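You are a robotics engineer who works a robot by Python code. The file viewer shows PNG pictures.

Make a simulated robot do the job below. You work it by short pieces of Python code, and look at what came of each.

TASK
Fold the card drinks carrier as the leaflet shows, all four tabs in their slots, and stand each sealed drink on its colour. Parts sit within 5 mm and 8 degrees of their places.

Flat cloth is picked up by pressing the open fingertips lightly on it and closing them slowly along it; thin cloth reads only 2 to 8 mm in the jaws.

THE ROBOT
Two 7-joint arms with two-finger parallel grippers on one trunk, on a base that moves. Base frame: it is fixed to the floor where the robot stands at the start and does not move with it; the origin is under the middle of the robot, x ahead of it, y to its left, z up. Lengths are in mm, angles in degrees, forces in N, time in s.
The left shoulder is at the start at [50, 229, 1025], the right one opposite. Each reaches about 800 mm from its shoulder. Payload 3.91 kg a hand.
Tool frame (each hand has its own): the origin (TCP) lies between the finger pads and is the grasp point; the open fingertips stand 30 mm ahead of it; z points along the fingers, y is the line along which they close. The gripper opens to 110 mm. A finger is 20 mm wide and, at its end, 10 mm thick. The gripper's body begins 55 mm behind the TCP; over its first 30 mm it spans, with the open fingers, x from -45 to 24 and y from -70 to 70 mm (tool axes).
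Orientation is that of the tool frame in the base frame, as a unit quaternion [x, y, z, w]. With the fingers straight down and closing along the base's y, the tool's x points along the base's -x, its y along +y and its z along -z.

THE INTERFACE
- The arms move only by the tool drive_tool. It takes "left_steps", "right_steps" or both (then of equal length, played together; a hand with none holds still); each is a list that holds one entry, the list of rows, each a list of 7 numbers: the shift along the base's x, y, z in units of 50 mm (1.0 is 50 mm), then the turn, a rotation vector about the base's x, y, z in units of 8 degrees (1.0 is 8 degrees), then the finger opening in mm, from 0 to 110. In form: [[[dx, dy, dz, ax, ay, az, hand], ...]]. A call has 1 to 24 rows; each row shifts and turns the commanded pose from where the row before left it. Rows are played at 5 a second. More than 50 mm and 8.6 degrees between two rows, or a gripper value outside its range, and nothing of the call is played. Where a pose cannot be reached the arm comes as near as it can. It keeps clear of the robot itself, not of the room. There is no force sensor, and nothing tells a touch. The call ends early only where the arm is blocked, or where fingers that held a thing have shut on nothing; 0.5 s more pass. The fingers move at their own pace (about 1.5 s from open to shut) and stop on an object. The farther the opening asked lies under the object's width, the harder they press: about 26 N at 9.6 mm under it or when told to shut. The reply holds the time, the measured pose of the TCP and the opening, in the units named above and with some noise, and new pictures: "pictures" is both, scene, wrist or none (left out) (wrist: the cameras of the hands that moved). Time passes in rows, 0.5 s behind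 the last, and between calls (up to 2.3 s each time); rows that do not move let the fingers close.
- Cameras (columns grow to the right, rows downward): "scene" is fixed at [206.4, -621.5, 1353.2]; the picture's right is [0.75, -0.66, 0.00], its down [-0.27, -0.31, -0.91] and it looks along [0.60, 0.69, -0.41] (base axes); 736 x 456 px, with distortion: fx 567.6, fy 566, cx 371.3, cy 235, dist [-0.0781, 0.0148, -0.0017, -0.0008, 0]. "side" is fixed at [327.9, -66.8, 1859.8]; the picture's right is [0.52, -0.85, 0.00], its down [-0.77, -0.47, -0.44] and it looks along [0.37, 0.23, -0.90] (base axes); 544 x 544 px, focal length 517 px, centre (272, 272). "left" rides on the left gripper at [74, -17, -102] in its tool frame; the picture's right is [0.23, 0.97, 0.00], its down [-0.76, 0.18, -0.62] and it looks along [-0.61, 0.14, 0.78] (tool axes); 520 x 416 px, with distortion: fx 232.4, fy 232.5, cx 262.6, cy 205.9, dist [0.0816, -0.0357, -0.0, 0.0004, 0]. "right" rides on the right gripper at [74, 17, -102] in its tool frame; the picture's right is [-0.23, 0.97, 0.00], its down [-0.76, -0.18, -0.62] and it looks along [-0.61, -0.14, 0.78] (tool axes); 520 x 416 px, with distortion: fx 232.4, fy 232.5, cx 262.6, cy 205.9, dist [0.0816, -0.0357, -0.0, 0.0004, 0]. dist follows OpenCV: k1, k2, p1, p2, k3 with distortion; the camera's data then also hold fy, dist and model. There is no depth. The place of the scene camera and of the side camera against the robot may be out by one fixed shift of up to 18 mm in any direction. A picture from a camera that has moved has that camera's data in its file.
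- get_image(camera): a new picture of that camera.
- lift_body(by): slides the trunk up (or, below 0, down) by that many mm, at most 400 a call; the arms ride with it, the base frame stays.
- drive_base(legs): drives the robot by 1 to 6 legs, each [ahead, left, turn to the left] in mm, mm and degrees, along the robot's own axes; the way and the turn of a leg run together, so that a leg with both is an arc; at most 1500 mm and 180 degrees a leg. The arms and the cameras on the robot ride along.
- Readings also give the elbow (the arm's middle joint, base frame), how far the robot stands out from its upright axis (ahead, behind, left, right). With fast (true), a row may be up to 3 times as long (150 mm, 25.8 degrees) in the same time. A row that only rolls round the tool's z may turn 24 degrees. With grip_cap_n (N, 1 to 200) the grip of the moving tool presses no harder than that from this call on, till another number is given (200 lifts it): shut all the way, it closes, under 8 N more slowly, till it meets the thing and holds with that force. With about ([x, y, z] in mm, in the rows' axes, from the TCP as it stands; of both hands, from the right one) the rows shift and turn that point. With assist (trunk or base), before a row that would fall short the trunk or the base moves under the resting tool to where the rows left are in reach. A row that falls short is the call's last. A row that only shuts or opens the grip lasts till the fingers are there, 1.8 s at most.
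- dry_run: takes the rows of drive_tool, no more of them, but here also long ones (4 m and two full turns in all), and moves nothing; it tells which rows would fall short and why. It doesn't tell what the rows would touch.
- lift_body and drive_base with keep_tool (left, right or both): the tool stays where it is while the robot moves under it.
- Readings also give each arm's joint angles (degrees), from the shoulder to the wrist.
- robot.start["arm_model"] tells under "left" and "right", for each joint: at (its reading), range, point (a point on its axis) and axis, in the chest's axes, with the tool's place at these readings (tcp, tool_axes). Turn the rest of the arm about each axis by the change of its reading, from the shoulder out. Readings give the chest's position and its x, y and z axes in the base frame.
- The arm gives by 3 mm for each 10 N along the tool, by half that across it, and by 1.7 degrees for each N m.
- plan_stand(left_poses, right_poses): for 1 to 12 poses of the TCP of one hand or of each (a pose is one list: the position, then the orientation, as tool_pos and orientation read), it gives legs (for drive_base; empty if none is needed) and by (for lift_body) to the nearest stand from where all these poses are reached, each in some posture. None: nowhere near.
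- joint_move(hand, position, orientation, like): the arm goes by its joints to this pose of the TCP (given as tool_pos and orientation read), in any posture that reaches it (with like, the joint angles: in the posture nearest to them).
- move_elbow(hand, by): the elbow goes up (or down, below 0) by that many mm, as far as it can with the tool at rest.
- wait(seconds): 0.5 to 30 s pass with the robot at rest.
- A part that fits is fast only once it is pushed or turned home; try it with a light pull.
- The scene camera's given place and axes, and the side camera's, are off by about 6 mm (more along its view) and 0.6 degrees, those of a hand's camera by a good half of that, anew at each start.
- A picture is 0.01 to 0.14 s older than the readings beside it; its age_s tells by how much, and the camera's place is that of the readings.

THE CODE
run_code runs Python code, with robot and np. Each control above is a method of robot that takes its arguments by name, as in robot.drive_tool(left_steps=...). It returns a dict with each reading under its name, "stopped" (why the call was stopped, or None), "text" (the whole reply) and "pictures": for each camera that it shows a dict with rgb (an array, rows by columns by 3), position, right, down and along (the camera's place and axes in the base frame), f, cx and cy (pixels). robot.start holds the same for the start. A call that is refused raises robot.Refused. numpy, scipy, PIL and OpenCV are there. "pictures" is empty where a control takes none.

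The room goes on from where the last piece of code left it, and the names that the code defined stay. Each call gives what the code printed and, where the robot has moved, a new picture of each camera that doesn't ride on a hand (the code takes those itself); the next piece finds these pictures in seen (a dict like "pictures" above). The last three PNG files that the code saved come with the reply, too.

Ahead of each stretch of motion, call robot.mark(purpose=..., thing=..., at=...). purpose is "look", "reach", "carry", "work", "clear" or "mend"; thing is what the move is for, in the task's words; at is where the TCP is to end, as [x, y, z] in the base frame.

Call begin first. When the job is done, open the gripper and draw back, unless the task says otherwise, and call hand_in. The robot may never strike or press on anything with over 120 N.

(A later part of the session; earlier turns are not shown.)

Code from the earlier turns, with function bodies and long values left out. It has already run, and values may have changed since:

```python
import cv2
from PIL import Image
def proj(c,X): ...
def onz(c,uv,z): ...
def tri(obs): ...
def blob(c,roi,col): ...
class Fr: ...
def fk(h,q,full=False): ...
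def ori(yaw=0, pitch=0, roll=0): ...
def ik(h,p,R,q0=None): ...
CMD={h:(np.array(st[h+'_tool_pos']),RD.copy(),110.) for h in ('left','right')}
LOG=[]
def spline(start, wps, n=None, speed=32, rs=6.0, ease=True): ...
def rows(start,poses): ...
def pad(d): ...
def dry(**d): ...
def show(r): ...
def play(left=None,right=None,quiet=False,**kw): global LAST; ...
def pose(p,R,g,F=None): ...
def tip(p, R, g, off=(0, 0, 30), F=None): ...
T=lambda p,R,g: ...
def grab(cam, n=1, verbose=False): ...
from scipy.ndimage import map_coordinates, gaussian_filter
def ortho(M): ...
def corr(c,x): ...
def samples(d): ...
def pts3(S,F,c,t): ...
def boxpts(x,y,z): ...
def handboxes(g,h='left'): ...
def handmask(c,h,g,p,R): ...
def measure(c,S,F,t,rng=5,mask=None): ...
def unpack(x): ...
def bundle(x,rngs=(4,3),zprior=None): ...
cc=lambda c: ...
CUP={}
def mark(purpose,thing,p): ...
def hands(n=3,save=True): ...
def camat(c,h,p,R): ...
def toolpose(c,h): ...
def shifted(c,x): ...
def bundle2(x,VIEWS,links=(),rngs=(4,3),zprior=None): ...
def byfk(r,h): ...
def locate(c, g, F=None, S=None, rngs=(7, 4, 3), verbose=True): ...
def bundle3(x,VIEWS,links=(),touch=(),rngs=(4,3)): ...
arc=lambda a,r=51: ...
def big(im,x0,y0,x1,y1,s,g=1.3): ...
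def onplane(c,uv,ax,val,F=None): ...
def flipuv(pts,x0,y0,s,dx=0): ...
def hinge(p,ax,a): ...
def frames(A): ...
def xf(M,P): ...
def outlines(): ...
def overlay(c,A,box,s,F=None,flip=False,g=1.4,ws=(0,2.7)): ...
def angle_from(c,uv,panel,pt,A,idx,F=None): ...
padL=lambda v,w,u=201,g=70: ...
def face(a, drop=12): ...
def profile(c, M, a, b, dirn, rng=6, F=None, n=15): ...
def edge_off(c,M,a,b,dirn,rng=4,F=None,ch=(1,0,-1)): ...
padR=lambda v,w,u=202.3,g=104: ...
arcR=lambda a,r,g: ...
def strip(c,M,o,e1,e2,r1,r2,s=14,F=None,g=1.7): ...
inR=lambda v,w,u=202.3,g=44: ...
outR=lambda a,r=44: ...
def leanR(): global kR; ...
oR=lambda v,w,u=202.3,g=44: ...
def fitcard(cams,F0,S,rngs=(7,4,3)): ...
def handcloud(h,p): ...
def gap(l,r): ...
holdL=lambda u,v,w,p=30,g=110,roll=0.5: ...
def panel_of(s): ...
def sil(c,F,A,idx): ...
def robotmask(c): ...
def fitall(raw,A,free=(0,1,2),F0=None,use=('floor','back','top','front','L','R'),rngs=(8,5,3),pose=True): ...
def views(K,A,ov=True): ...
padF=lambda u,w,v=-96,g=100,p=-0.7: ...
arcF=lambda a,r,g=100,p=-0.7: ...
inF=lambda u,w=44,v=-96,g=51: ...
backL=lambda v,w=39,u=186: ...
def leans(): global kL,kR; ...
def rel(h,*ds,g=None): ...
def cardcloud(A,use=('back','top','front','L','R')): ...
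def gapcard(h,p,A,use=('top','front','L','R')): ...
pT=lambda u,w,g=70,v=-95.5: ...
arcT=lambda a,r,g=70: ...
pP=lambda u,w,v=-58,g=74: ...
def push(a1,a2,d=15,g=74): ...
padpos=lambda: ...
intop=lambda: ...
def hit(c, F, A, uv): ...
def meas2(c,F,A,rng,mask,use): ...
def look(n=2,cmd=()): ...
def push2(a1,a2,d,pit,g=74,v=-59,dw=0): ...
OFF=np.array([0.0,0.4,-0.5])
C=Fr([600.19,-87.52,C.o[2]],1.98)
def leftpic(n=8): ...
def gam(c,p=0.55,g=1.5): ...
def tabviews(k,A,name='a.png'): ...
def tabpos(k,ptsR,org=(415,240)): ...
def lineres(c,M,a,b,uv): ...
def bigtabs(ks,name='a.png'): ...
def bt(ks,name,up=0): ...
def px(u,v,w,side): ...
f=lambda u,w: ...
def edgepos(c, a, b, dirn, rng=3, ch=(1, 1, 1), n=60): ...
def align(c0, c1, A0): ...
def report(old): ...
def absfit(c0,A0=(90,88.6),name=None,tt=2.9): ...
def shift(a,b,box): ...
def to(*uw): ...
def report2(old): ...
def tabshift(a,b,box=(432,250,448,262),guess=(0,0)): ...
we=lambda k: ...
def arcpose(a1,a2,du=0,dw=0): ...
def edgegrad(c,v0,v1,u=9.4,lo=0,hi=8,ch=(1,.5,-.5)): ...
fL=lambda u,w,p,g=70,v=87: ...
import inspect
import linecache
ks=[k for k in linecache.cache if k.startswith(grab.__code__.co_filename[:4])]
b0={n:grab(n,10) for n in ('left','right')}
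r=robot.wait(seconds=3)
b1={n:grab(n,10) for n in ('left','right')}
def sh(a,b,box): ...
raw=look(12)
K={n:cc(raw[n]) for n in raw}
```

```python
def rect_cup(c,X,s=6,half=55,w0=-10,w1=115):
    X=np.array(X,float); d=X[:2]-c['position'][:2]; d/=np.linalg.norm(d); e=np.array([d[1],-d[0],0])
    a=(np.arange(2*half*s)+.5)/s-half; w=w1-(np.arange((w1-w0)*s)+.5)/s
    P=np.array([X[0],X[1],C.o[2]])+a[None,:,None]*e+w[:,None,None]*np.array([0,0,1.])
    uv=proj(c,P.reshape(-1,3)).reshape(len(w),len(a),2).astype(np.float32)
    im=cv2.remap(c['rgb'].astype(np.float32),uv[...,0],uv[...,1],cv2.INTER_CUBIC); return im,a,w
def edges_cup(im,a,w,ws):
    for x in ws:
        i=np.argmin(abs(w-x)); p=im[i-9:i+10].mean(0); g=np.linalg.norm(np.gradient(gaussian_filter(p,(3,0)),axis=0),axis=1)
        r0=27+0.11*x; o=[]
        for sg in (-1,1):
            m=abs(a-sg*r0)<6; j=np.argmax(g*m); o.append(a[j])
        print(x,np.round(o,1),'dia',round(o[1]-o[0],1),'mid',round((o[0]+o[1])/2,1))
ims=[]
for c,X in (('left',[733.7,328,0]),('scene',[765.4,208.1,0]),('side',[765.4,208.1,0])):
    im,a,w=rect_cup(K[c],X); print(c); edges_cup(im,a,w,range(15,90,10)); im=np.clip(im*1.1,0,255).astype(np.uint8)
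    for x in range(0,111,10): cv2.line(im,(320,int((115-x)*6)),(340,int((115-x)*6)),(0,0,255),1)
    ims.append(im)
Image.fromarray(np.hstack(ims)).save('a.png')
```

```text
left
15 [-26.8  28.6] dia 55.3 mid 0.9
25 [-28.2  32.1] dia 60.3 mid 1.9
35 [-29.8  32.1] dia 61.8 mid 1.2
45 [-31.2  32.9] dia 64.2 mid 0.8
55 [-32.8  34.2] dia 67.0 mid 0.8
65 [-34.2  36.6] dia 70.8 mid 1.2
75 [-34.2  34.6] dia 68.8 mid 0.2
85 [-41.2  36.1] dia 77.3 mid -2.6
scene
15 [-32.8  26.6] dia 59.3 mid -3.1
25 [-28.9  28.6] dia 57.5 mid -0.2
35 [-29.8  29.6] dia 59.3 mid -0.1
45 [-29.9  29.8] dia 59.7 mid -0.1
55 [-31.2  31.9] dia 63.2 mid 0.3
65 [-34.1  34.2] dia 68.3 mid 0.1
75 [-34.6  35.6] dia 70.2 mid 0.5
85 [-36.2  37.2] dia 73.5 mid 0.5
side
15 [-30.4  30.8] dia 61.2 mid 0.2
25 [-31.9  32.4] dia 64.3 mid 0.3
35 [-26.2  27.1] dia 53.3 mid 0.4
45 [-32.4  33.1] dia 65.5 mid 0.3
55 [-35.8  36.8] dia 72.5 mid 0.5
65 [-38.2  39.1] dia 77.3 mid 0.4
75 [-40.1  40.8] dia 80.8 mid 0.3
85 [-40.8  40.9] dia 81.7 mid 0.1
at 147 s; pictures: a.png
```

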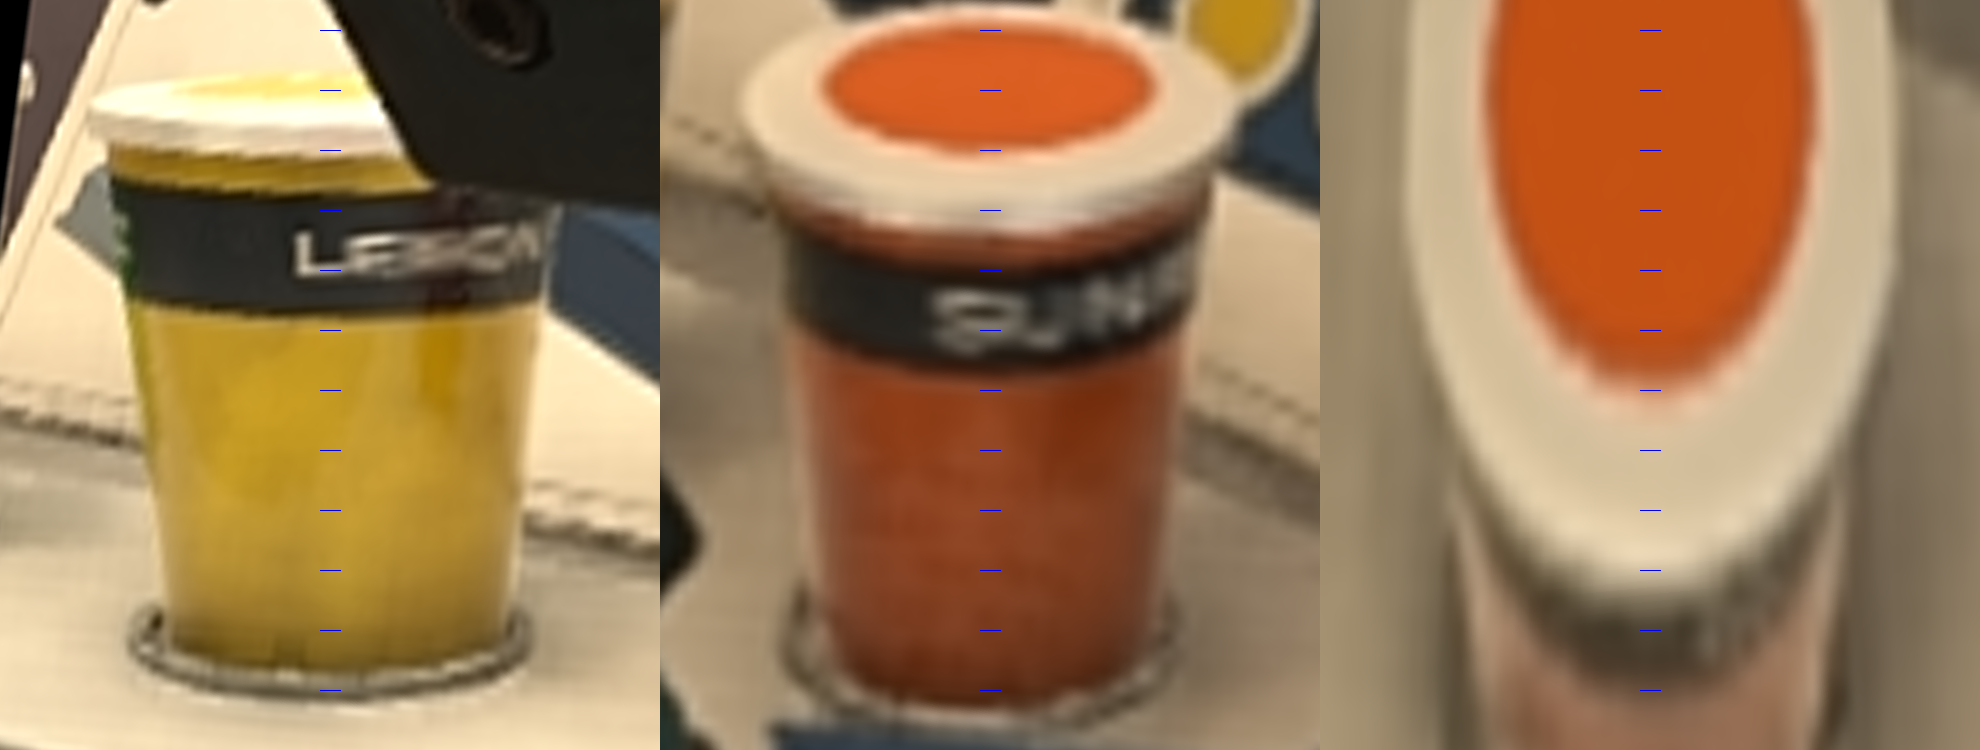

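```python
F,A,K=fitall(raw,[71.5,87.7,90,90,90],free=(0,1),rngs=(6,4,3)); views(K,A)
print('tip inner edge',padpos(),intop())
for a in ((71.5,87.7),(76,88.5),(81,89.3),(85.3,90.2),(88.2,90),(90,90)): print(a,C.l(arcpose(*a)[0]))
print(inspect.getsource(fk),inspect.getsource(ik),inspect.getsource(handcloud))
```

```text
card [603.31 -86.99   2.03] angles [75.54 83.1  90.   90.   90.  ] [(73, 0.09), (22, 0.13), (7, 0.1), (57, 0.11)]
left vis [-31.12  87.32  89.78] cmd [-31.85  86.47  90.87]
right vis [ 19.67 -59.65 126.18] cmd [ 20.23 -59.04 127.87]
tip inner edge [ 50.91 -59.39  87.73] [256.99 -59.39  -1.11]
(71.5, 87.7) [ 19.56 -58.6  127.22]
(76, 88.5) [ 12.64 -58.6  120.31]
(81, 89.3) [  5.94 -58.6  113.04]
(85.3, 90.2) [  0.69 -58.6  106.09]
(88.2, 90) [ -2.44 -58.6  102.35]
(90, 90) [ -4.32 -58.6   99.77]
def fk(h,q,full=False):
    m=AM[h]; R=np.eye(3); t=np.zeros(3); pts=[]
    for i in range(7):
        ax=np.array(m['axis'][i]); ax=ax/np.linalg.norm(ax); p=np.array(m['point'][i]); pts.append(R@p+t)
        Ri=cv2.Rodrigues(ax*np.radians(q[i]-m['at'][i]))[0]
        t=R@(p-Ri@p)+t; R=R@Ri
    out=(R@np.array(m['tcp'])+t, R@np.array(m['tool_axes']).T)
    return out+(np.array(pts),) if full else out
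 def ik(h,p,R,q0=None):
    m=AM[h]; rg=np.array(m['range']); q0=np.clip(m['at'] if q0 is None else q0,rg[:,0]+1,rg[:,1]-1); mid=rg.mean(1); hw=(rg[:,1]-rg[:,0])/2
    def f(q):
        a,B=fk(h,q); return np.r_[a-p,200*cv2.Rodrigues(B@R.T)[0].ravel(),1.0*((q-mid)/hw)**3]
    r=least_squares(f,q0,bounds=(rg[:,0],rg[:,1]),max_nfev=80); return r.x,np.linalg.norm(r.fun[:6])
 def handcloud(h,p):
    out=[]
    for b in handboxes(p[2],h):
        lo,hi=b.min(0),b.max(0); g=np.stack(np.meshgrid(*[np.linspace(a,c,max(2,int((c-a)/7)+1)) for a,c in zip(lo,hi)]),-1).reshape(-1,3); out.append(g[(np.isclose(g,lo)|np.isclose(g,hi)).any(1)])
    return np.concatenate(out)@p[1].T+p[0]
at 147 s; pictures: a.png, b.png, c.png
```

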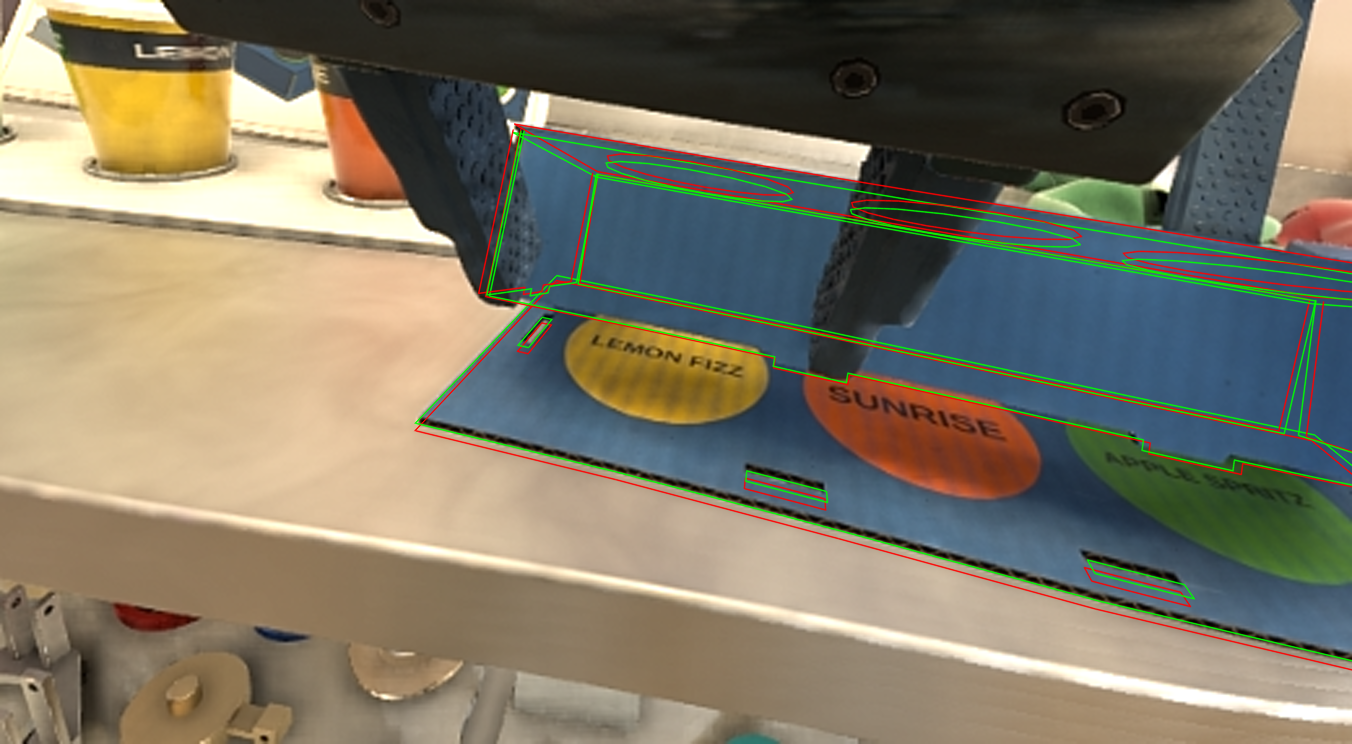

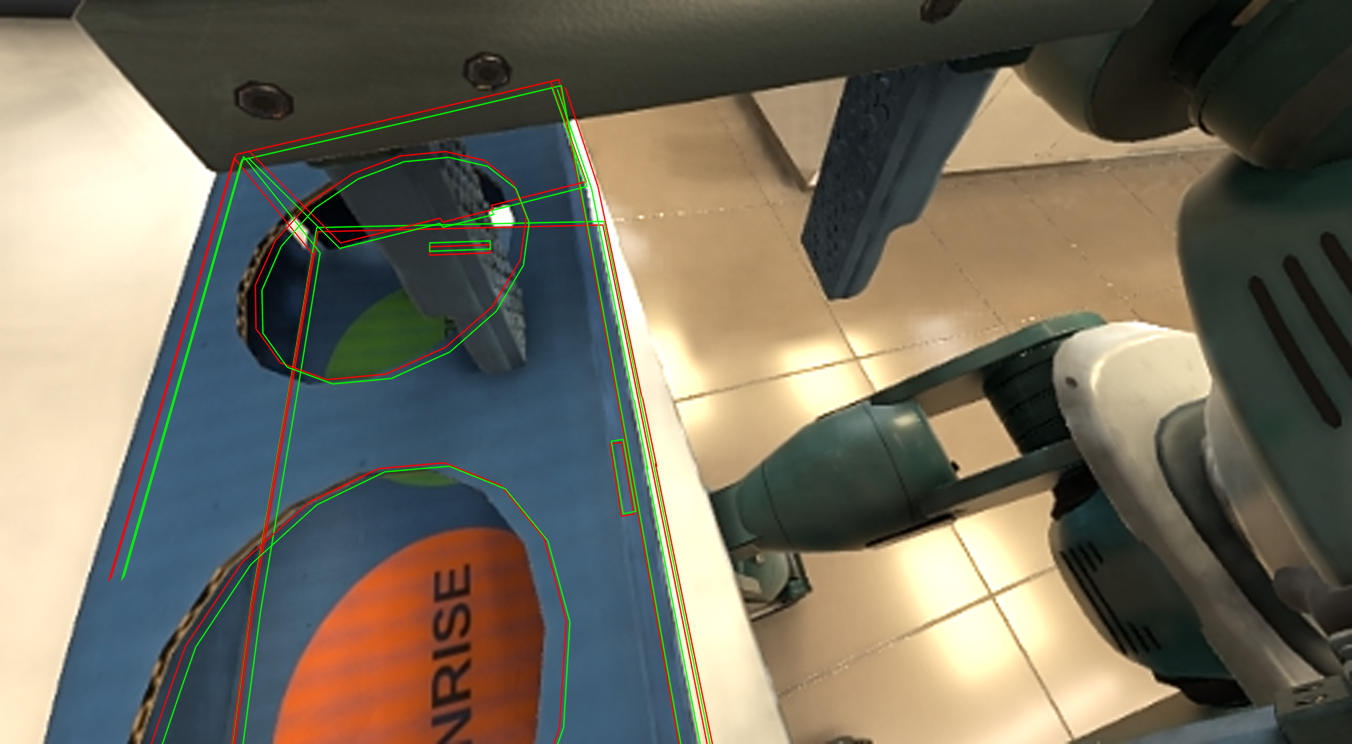

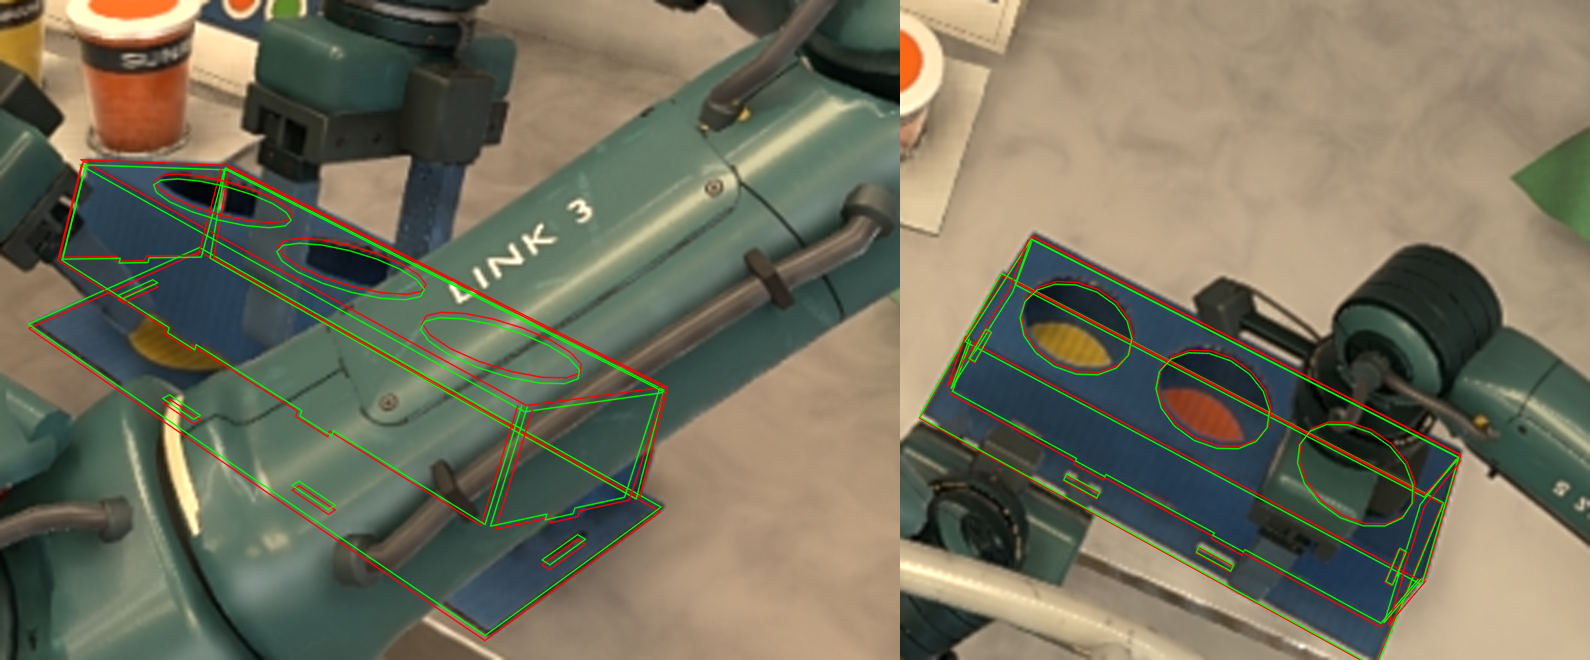

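```python
res_=[]
for du,a in ((5,(72,86)),(6,(71.5,87.7)),(7,(73,85)),(5,(70,89))):
    F0=Fr(C.w([du,0,0]),C.ang)
    res_.append(fitall(raw,[*a,90,90,90],free=(0,1),F0=F0,rngs=(5,4,3)))
Cold=C
C,A,K=res_[1]; views(K,A); print(padpos(),intop())
```

```text
card [603.32 -87.     2.03] angles [75.53 83.11 90.   90.   90.  ] [(73, 0.09), (22, 0.12), (7, 0.09), (57, 0.11)]
left vis [-31.13  87.31  89.76] cmd [-31.85  86.48  90.87]
right vis [ 19.7  -59.62 126.24] cmd [ 20.22 -59.03 127.87]
card [603.3  -86.97   2.02] angles [75.5  83.15 90.   90.   90.  ] [(73, 0.09), (22, 0.1), (7, 0.12), (57, 0.11)]
left vis [-31.14  87.31  89.82] cmd [-31.84  86.45  90.87]
right vis [ 19.7  -59.64 126.16] cmd [ 20.24 -59.06 127.87]
card [603.31 -87.     2.03] angles [75.52 83.13 90.   90.   90.  ] [(73, 0.09), (22, 0.11), (7, 0.09), (57, 0.11)]
left vis [-31.11  87.31  89.79] cmd [-31.84  86.48  90.87]
right vis [ 19.68 -59.64 126.2 ] cmd [ 20.22 -59.03 127.87]
card [603.3  -86.97   2.02] angles [75.53 83.11 90.   90.   90.  ] [(73, 0.1), (22, 0.1), (7, 0.11), (57, 0.11)]
left vis [-31.15  87.29  89.81] cmd [-31.84  86.45  90.87]
right vis [ 19.68 -59.64 126.2 ] cmd [ 20.24 -59.05 127.87]
[ 47.75 -59.85  87.71] [259.97 -59.85   0.07]
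at 147 s; pictures: a.png, b.png, c.png
```

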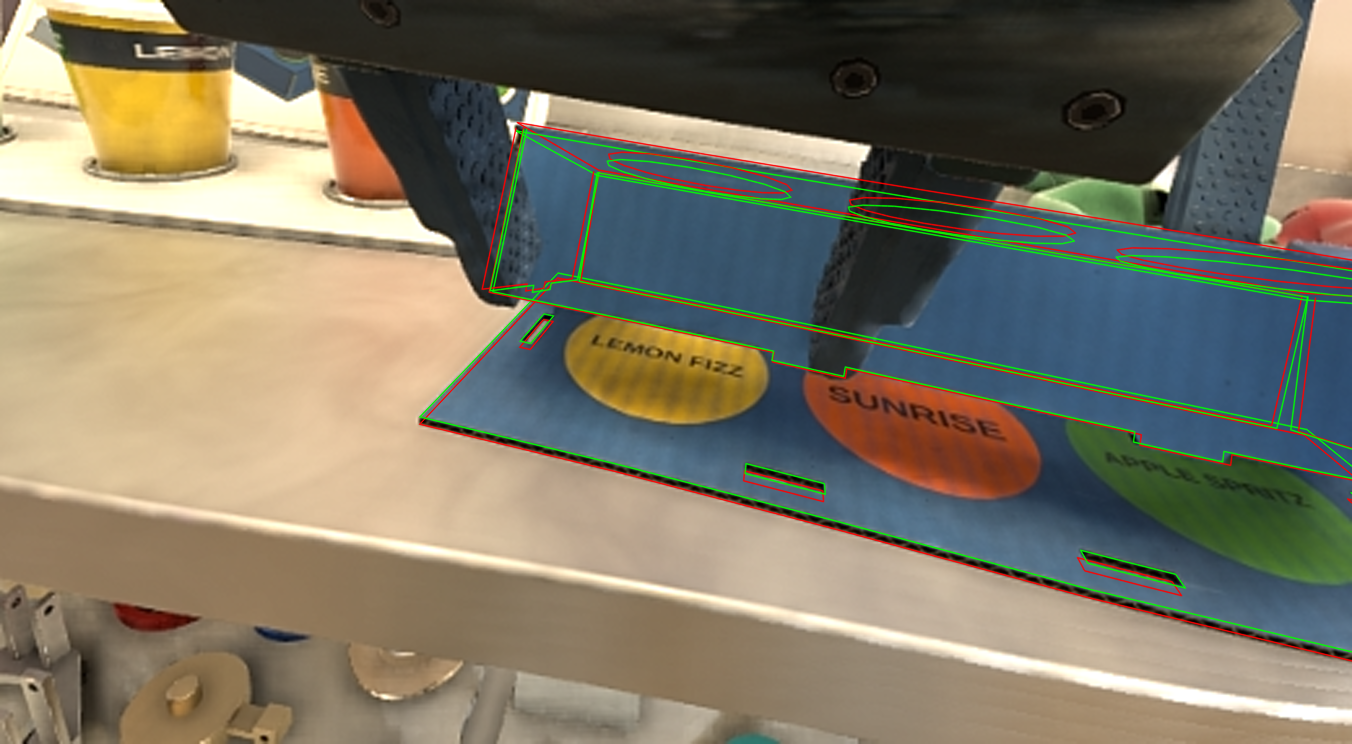

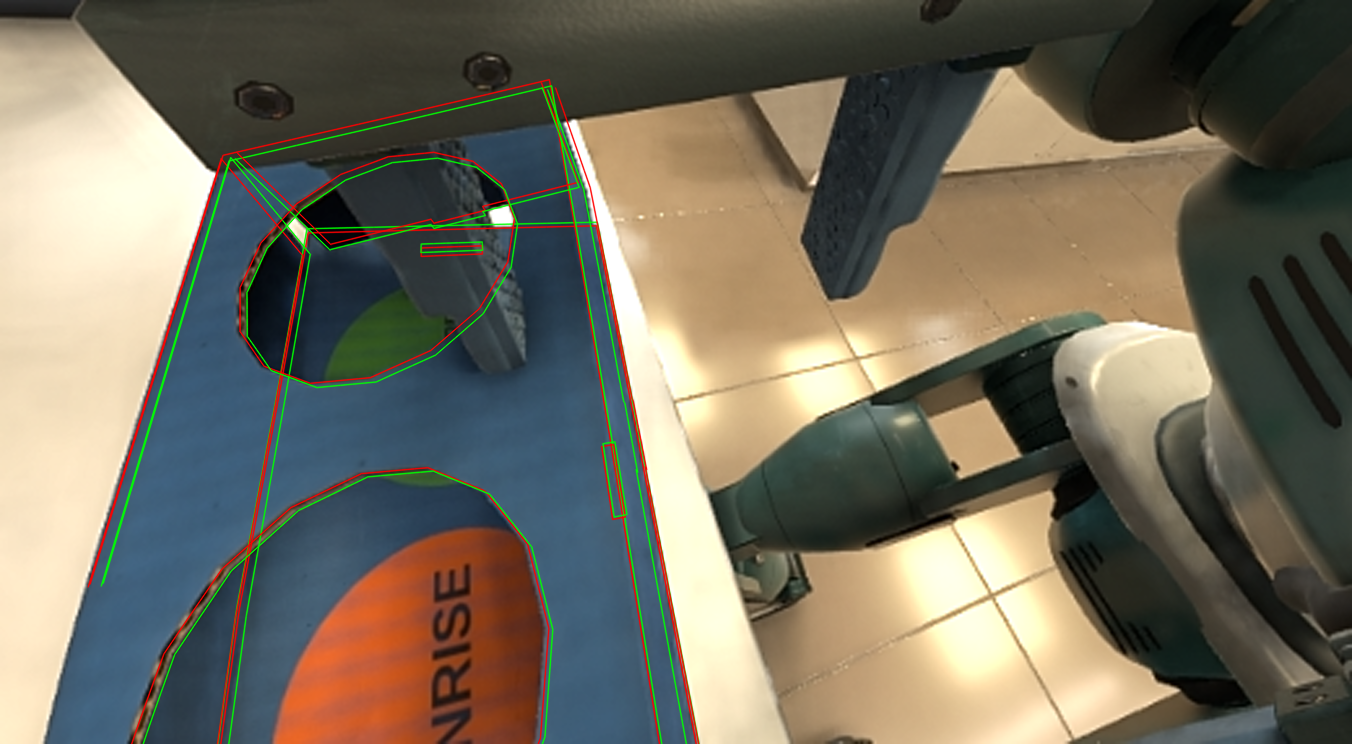

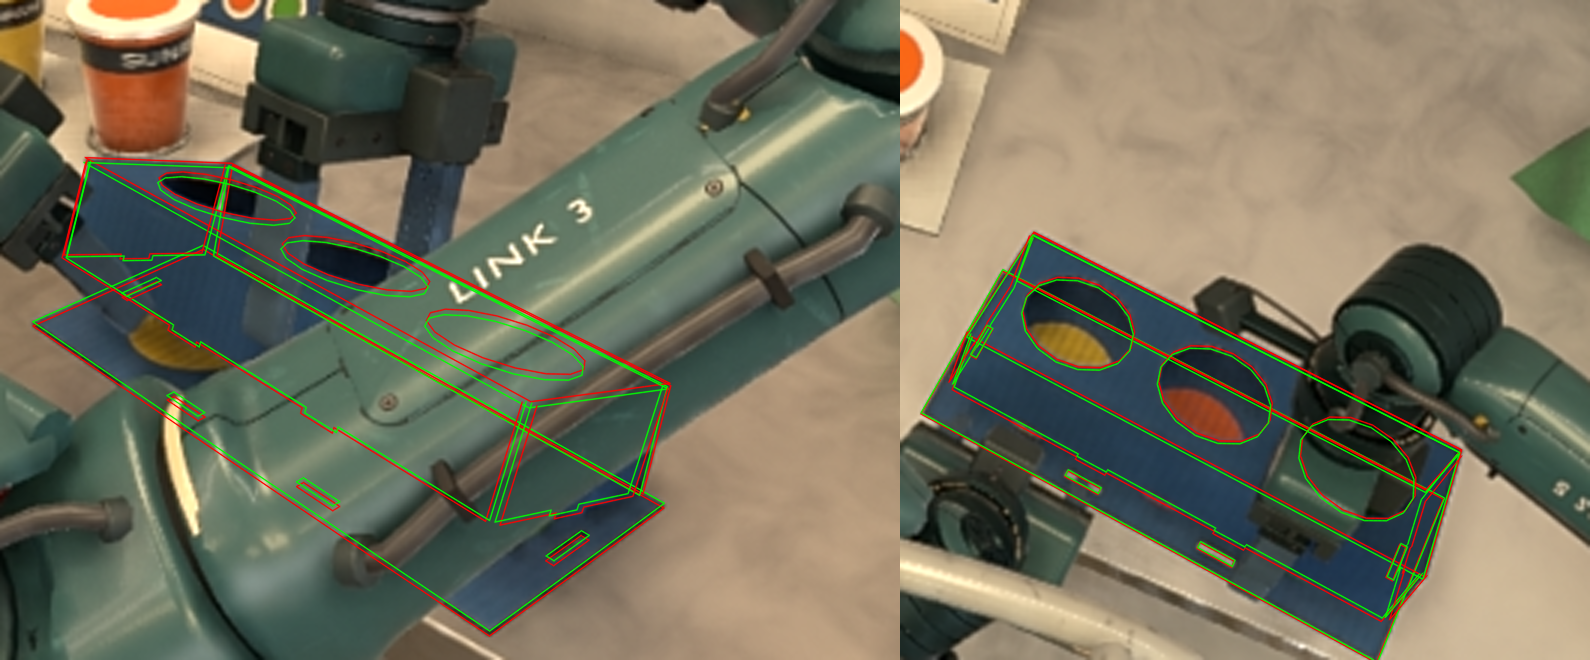

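```python
def RP(a1,a2,d=15.8,du=-0.4,dw=0.6):
    q=C.l(push2(a1,a2,d,-15)[0])-OFF; c=C.l(CMD['right'][0]); return (C.w([q[0]+du,c[1],q[2]+dw]),CMD['right'][1],CMD['right'][2])
print(C.l(RP(75.5,83.1,du=0,dw=0)[0]))
Rp=[RP(*a) for a in ((77,84.5),(79.5,87),(82,89),(84,90),(85,90))]
print([np.round(C.l(p[0]),1) for p in Rp])
mark('work','top panel of the card carrier',Rp)
r=play(right=Rp,quiet=True)
raw=look(6,('right','left')); F,A,K=fitall(raw,[85,90,90,90,90],free=(0,1),rngs=(6,4,3)); print(C.l(F.o)); C=F; views(K,A); print(padpos(),intop())
```

```text
[ 19.85 -59.06 126.54]
[array([ 16.5, -59.1, 123.3]), array([ 11.9, -59.1, 116.6]), array([  8.2, -59.1, 110.9]), array([  5.6, -59.1, 107.1]), array([  4.5, -59.1, 105.8])]
card [603.3  -86.73   1.94] angles [94.01 70.17 90.   90.   90.  ] [(24, 0.07), (13, 0.08), (4, 0.19), (45, 0.21)]
left vis [-32.4   86.58  90.18] cmd [-31.98  86.16  90.87]
right vis [  5.1 -59.7 104.8] cmd [  4.58 -59.29 105.78]
[0.01 0.24 0.  ]
[ 32.99 -59.7   66.42] [250.6  -59.7   12.78]
at 148 s; pictures: scene, side, a.png, b.png, c.png
```

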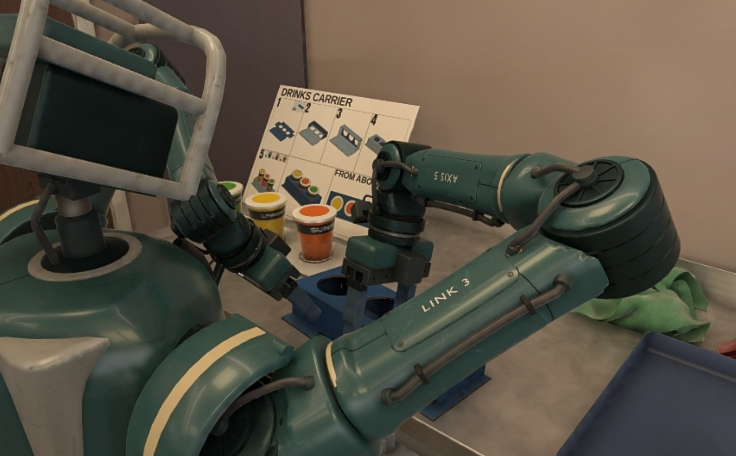

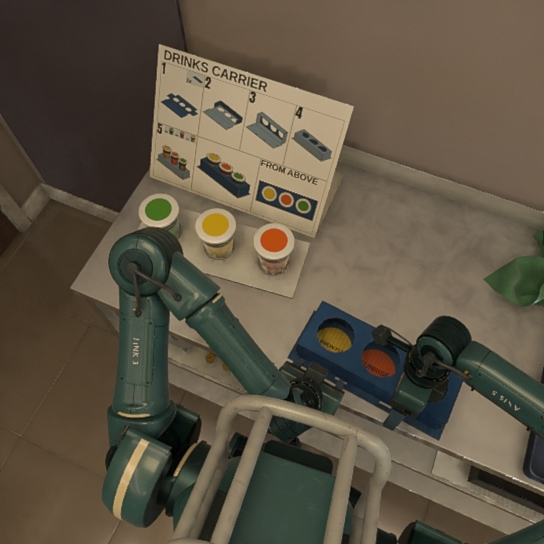

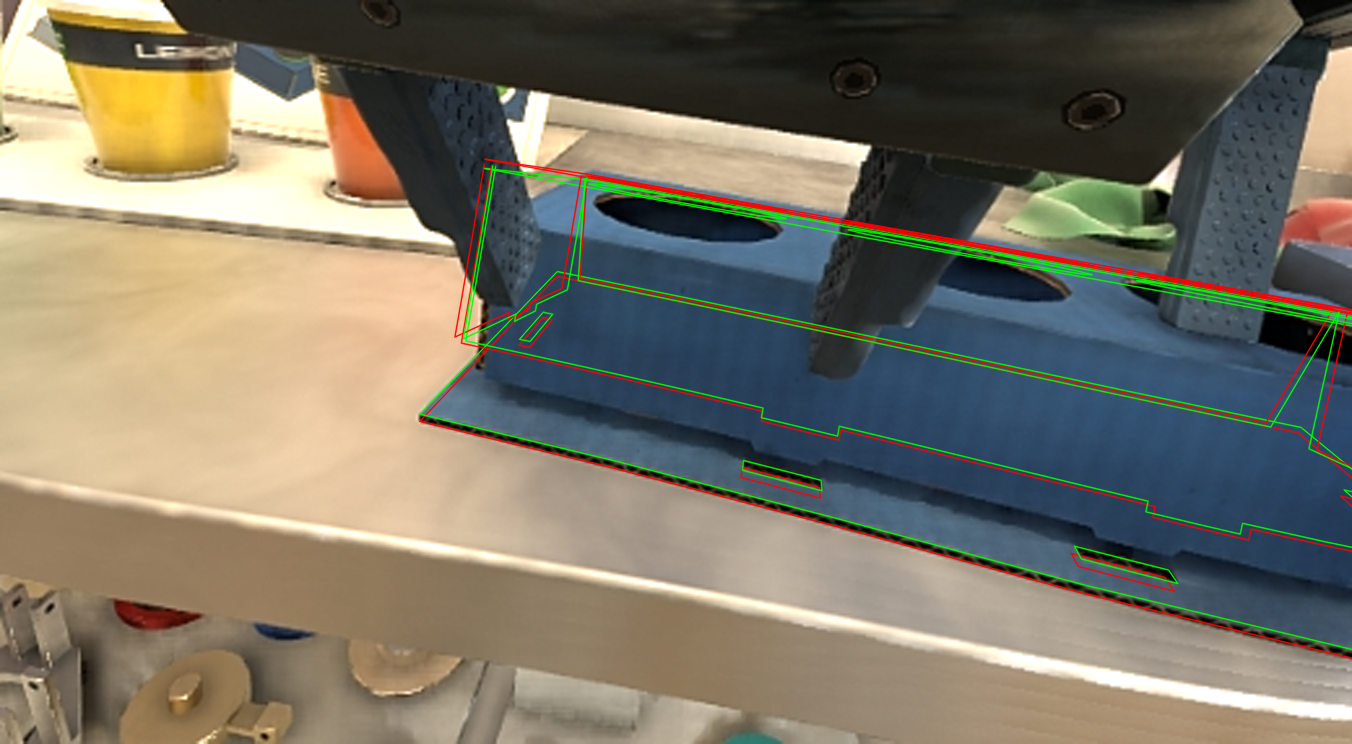

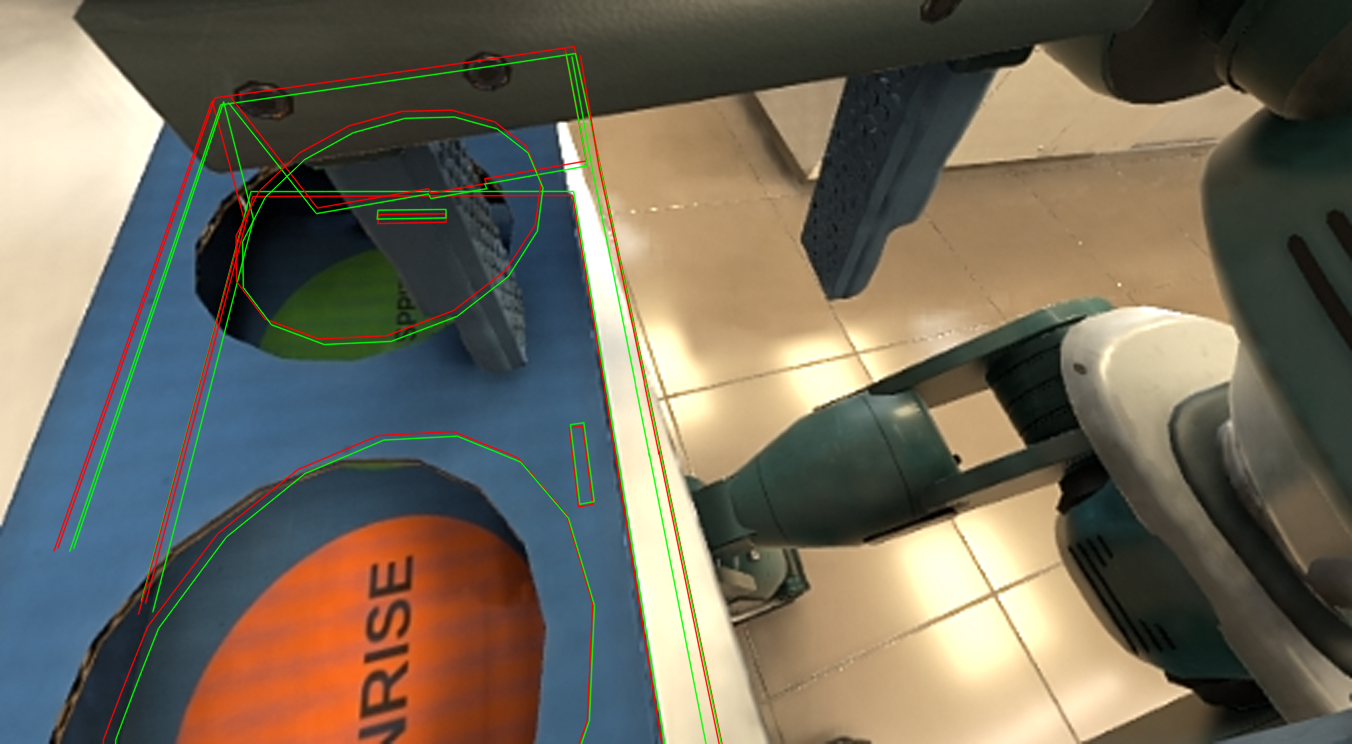

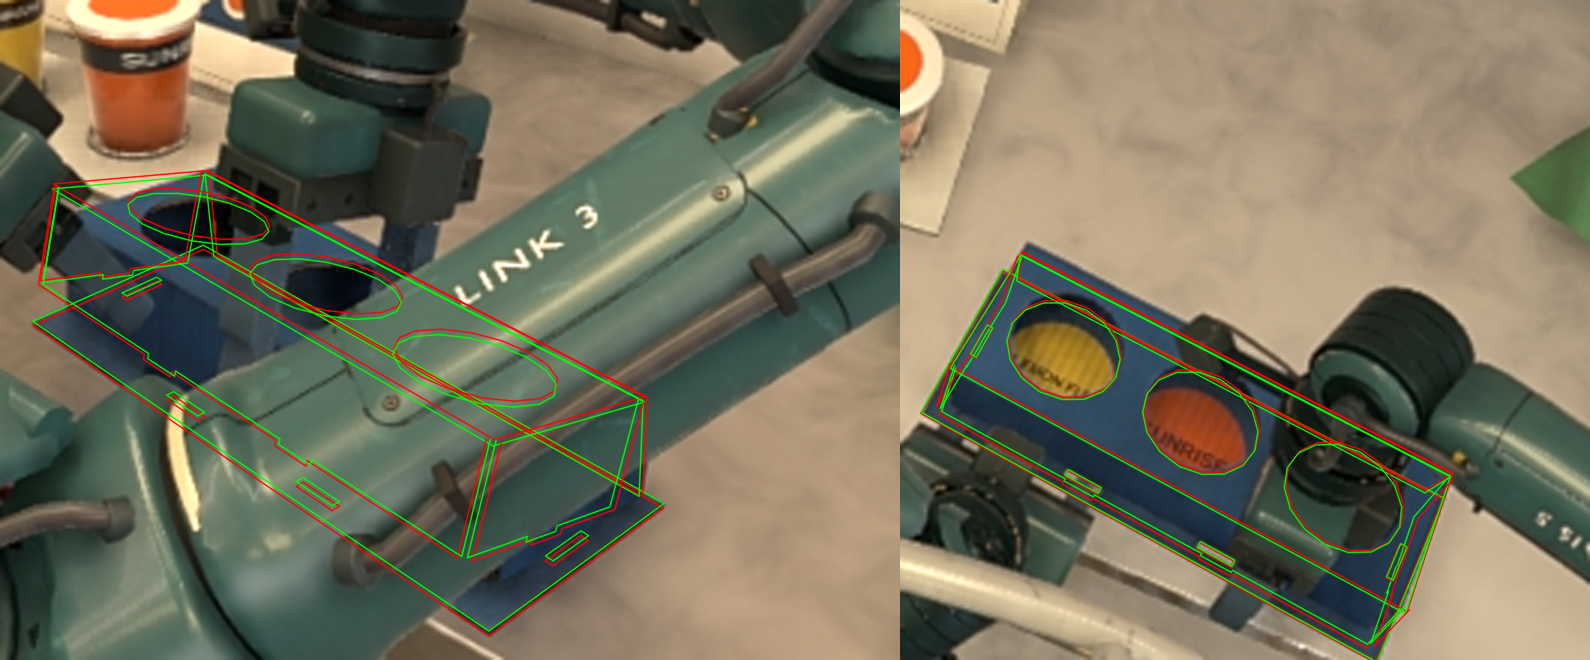

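```python
C=res_[1][0]
Kf=K
K={n:cc(raw[n]) for n in raw}
print('rear edge',edgepos(K['side'],[117.85,60,57.2],[117.85,140,57.2],[1,0,0],10))
print(absfit(K['right'],(85,90)))
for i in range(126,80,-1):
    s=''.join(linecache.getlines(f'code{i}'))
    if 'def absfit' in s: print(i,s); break
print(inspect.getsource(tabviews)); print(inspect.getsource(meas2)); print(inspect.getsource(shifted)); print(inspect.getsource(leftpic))
F_,A_,K2=fitall({'left':raw['left']},[85,90,90,90,90],free=(),use=('floor',),rngs=(4,3),pose=False)
Image.fromarray(np.vstack([overlay(gam(K2['left']),[85,90,90,90,90],(150,250,480,375),5,flip=True,g=1),big(gam(K2['left'])['rgb'][::-1,::-1],150,250,480,375,5,1)])).save('a.png')
Image.fromarray(overlay(K['right'],[85,90,90,90,90],(0,150,300,416),4,flip=True)).save('b.png')
```

```text
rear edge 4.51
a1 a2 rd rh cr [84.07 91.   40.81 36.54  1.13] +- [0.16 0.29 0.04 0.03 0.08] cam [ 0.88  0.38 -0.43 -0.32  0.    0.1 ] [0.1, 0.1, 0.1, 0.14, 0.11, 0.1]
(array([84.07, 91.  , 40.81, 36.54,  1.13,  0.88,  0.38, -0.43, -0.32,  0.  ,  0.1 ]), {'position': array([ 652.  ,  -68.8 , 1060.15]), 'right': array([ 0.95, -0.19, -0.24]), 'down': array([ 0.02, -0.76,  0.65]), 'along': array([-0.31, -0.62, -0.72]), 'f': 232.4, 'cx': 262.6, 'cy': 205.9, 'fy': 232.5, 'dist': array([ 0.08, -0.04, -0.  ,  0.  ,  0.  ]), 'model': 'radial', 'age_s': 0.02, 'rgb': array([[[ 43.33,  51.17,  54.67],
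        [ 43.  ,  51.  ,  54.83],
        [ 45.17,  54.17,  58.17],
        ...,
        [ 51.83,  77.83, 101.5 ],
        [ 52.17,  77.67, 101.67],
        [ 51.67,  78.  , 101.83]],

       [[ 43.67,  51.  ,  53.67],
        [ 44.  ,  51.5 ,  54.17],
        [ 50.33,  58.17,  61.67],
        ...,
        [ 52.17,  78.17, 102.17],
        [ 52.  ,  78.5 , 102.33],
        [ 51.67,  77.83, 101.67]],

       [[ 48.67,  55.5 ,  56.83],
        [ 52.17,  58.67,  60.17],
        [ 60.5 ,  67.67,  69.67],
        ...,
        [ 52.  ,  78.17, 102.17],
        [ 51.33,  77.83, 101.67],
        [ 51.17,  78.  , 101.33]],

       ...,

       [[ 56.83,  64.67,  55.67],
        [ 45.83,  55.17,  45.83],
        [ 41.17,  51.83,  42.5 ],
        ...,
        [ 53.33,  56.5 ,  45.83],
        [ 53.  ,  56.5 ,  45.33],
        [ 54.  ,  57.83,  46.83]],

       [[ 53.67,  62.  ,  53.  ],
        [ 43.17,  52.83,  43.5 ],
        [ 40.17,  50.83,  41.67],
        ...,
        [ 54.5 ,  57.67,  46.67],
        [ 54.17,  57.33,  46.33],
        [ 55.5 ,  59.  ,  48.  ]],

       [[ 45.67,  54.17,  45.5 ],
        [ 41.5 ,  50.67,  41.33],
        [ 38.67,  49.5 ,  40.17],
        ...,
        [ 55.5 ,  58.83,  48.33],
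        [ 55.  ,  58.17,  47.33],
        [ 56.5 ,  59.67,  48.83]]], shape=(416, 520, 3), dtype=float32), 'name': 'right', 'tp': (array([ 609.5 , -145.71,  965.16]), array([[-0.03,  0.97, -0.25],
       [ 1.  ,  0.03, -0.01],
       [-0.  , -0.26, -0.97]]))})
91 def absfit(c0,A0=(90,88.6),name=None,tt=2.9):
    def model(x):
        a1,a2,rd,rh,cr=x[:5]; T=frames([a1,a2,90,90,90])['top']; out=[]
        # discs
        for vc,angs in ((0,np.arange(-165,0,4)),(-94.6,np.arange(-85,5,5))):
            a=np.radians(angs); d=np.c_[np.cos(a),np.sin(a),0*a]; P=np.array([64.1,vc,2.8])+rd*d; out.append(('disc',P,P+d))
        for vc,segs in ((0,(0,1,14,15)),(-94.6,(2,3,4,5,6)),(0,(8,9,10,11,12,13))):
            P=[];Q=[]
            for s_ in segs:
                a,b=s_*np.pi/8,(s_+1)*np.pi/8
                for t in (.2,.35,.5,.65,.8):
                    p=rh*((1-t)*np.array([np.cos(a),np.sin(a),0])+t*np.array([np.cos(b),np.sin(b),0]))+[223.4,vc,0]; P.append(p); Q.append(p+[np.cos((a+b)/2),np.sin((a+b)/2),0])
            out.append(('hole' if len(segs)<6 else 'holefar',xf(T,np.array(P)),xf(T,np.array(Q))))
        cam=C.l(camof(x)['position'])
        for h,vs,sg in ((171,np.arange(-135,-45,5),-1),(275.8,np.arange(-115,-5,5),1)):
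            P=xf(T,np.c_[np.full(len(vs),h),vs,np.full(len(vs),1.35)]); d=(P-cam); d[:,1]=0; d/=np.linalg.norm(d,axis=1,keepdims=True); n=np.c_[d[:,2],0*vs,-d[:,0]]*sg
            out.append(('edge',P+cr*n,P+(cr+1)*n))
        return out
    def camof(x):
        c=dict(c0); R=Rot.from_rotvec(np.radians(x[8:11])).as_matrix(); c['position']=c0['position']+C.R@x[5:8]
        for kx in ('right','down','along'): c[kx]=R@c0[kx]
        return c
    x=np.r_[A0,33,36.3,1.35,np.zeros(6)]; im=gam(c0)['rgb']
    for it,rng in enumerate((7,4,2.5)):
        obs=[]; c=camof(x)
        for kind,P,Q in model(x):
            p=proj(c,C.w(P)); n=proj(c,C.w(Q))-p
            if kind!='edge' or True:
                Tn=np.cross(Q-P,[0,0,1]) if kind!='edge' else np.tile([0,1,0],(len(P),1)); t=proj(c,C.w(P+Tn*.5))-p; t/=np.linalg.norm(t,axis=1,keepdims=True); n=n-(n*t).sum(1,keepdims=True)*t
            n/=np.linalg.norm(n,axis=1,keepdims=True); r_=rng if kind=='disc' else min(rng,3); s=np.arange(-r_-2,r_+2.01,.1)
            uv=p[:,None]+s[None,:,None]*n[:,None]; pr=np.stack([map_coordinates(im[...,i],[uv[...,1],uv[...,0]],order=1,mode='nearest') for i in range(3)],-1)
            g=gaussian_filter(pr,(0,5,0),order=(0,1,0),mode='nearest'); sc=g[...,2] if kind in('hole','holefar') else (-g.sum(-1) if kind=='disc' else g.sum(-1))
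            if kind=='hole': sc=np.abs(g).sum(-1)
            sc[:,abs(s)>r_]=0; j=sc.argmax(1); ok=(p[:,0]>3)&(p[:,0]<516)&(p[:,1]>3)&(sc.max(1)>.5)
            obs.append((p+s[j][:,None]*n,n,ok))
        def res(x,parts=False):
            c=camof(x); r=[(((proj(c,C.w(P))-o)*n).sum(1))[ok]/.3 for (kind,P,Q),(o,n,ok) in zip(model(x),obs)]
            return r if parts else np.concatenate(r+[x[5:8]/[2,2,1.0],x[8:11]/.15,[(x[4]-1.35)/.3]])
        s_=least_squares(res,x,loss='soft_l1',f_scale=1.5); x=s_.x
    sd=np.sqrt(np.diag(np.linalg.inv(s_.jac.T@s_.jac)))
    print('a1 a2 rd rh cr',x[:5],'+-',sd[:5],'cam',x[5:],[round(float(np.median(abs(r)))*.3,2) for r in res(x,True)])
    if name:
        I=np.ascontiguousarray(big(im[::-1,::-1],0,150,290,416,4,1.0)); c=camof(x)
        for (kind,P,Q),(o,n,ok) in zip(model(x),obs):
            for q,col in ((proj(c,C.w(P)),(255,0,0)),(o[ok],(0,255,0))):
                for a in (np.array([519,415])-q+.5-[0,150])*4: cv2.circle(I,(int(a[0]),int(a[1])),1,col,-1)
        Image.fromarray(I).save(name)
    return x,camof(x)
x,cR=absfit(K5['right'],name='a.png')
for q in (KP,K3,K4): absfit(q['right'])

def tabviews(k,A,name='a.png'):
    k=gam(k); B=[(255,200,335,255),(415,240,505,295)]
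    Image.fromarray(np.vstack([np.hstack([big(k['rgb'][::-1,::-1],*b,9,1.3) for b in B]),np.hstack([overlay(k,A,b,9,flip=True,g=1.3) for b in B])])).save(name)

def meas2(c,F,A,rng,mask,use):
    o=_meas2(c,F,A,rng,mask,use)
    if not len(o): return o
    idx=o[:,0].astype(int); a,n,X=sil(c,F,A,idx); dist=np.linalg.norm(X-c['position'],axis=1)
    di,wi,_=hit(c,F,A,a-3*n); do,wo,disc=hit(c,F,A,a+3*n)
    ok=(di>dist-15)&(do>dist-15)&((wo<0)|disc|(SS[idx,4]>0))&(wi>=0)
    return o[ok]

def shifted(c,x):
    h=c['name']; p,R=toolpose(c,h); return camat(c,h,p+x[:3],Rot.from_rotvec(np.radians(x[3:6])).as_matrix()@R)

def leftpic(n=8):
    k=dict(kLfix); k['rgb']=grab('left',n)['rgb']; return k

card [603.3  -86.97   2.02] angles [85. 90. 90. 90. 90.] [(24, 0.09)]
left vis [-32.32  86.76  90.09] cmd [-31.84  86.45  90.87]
at 148 s; pictures: a.png, b.png
```

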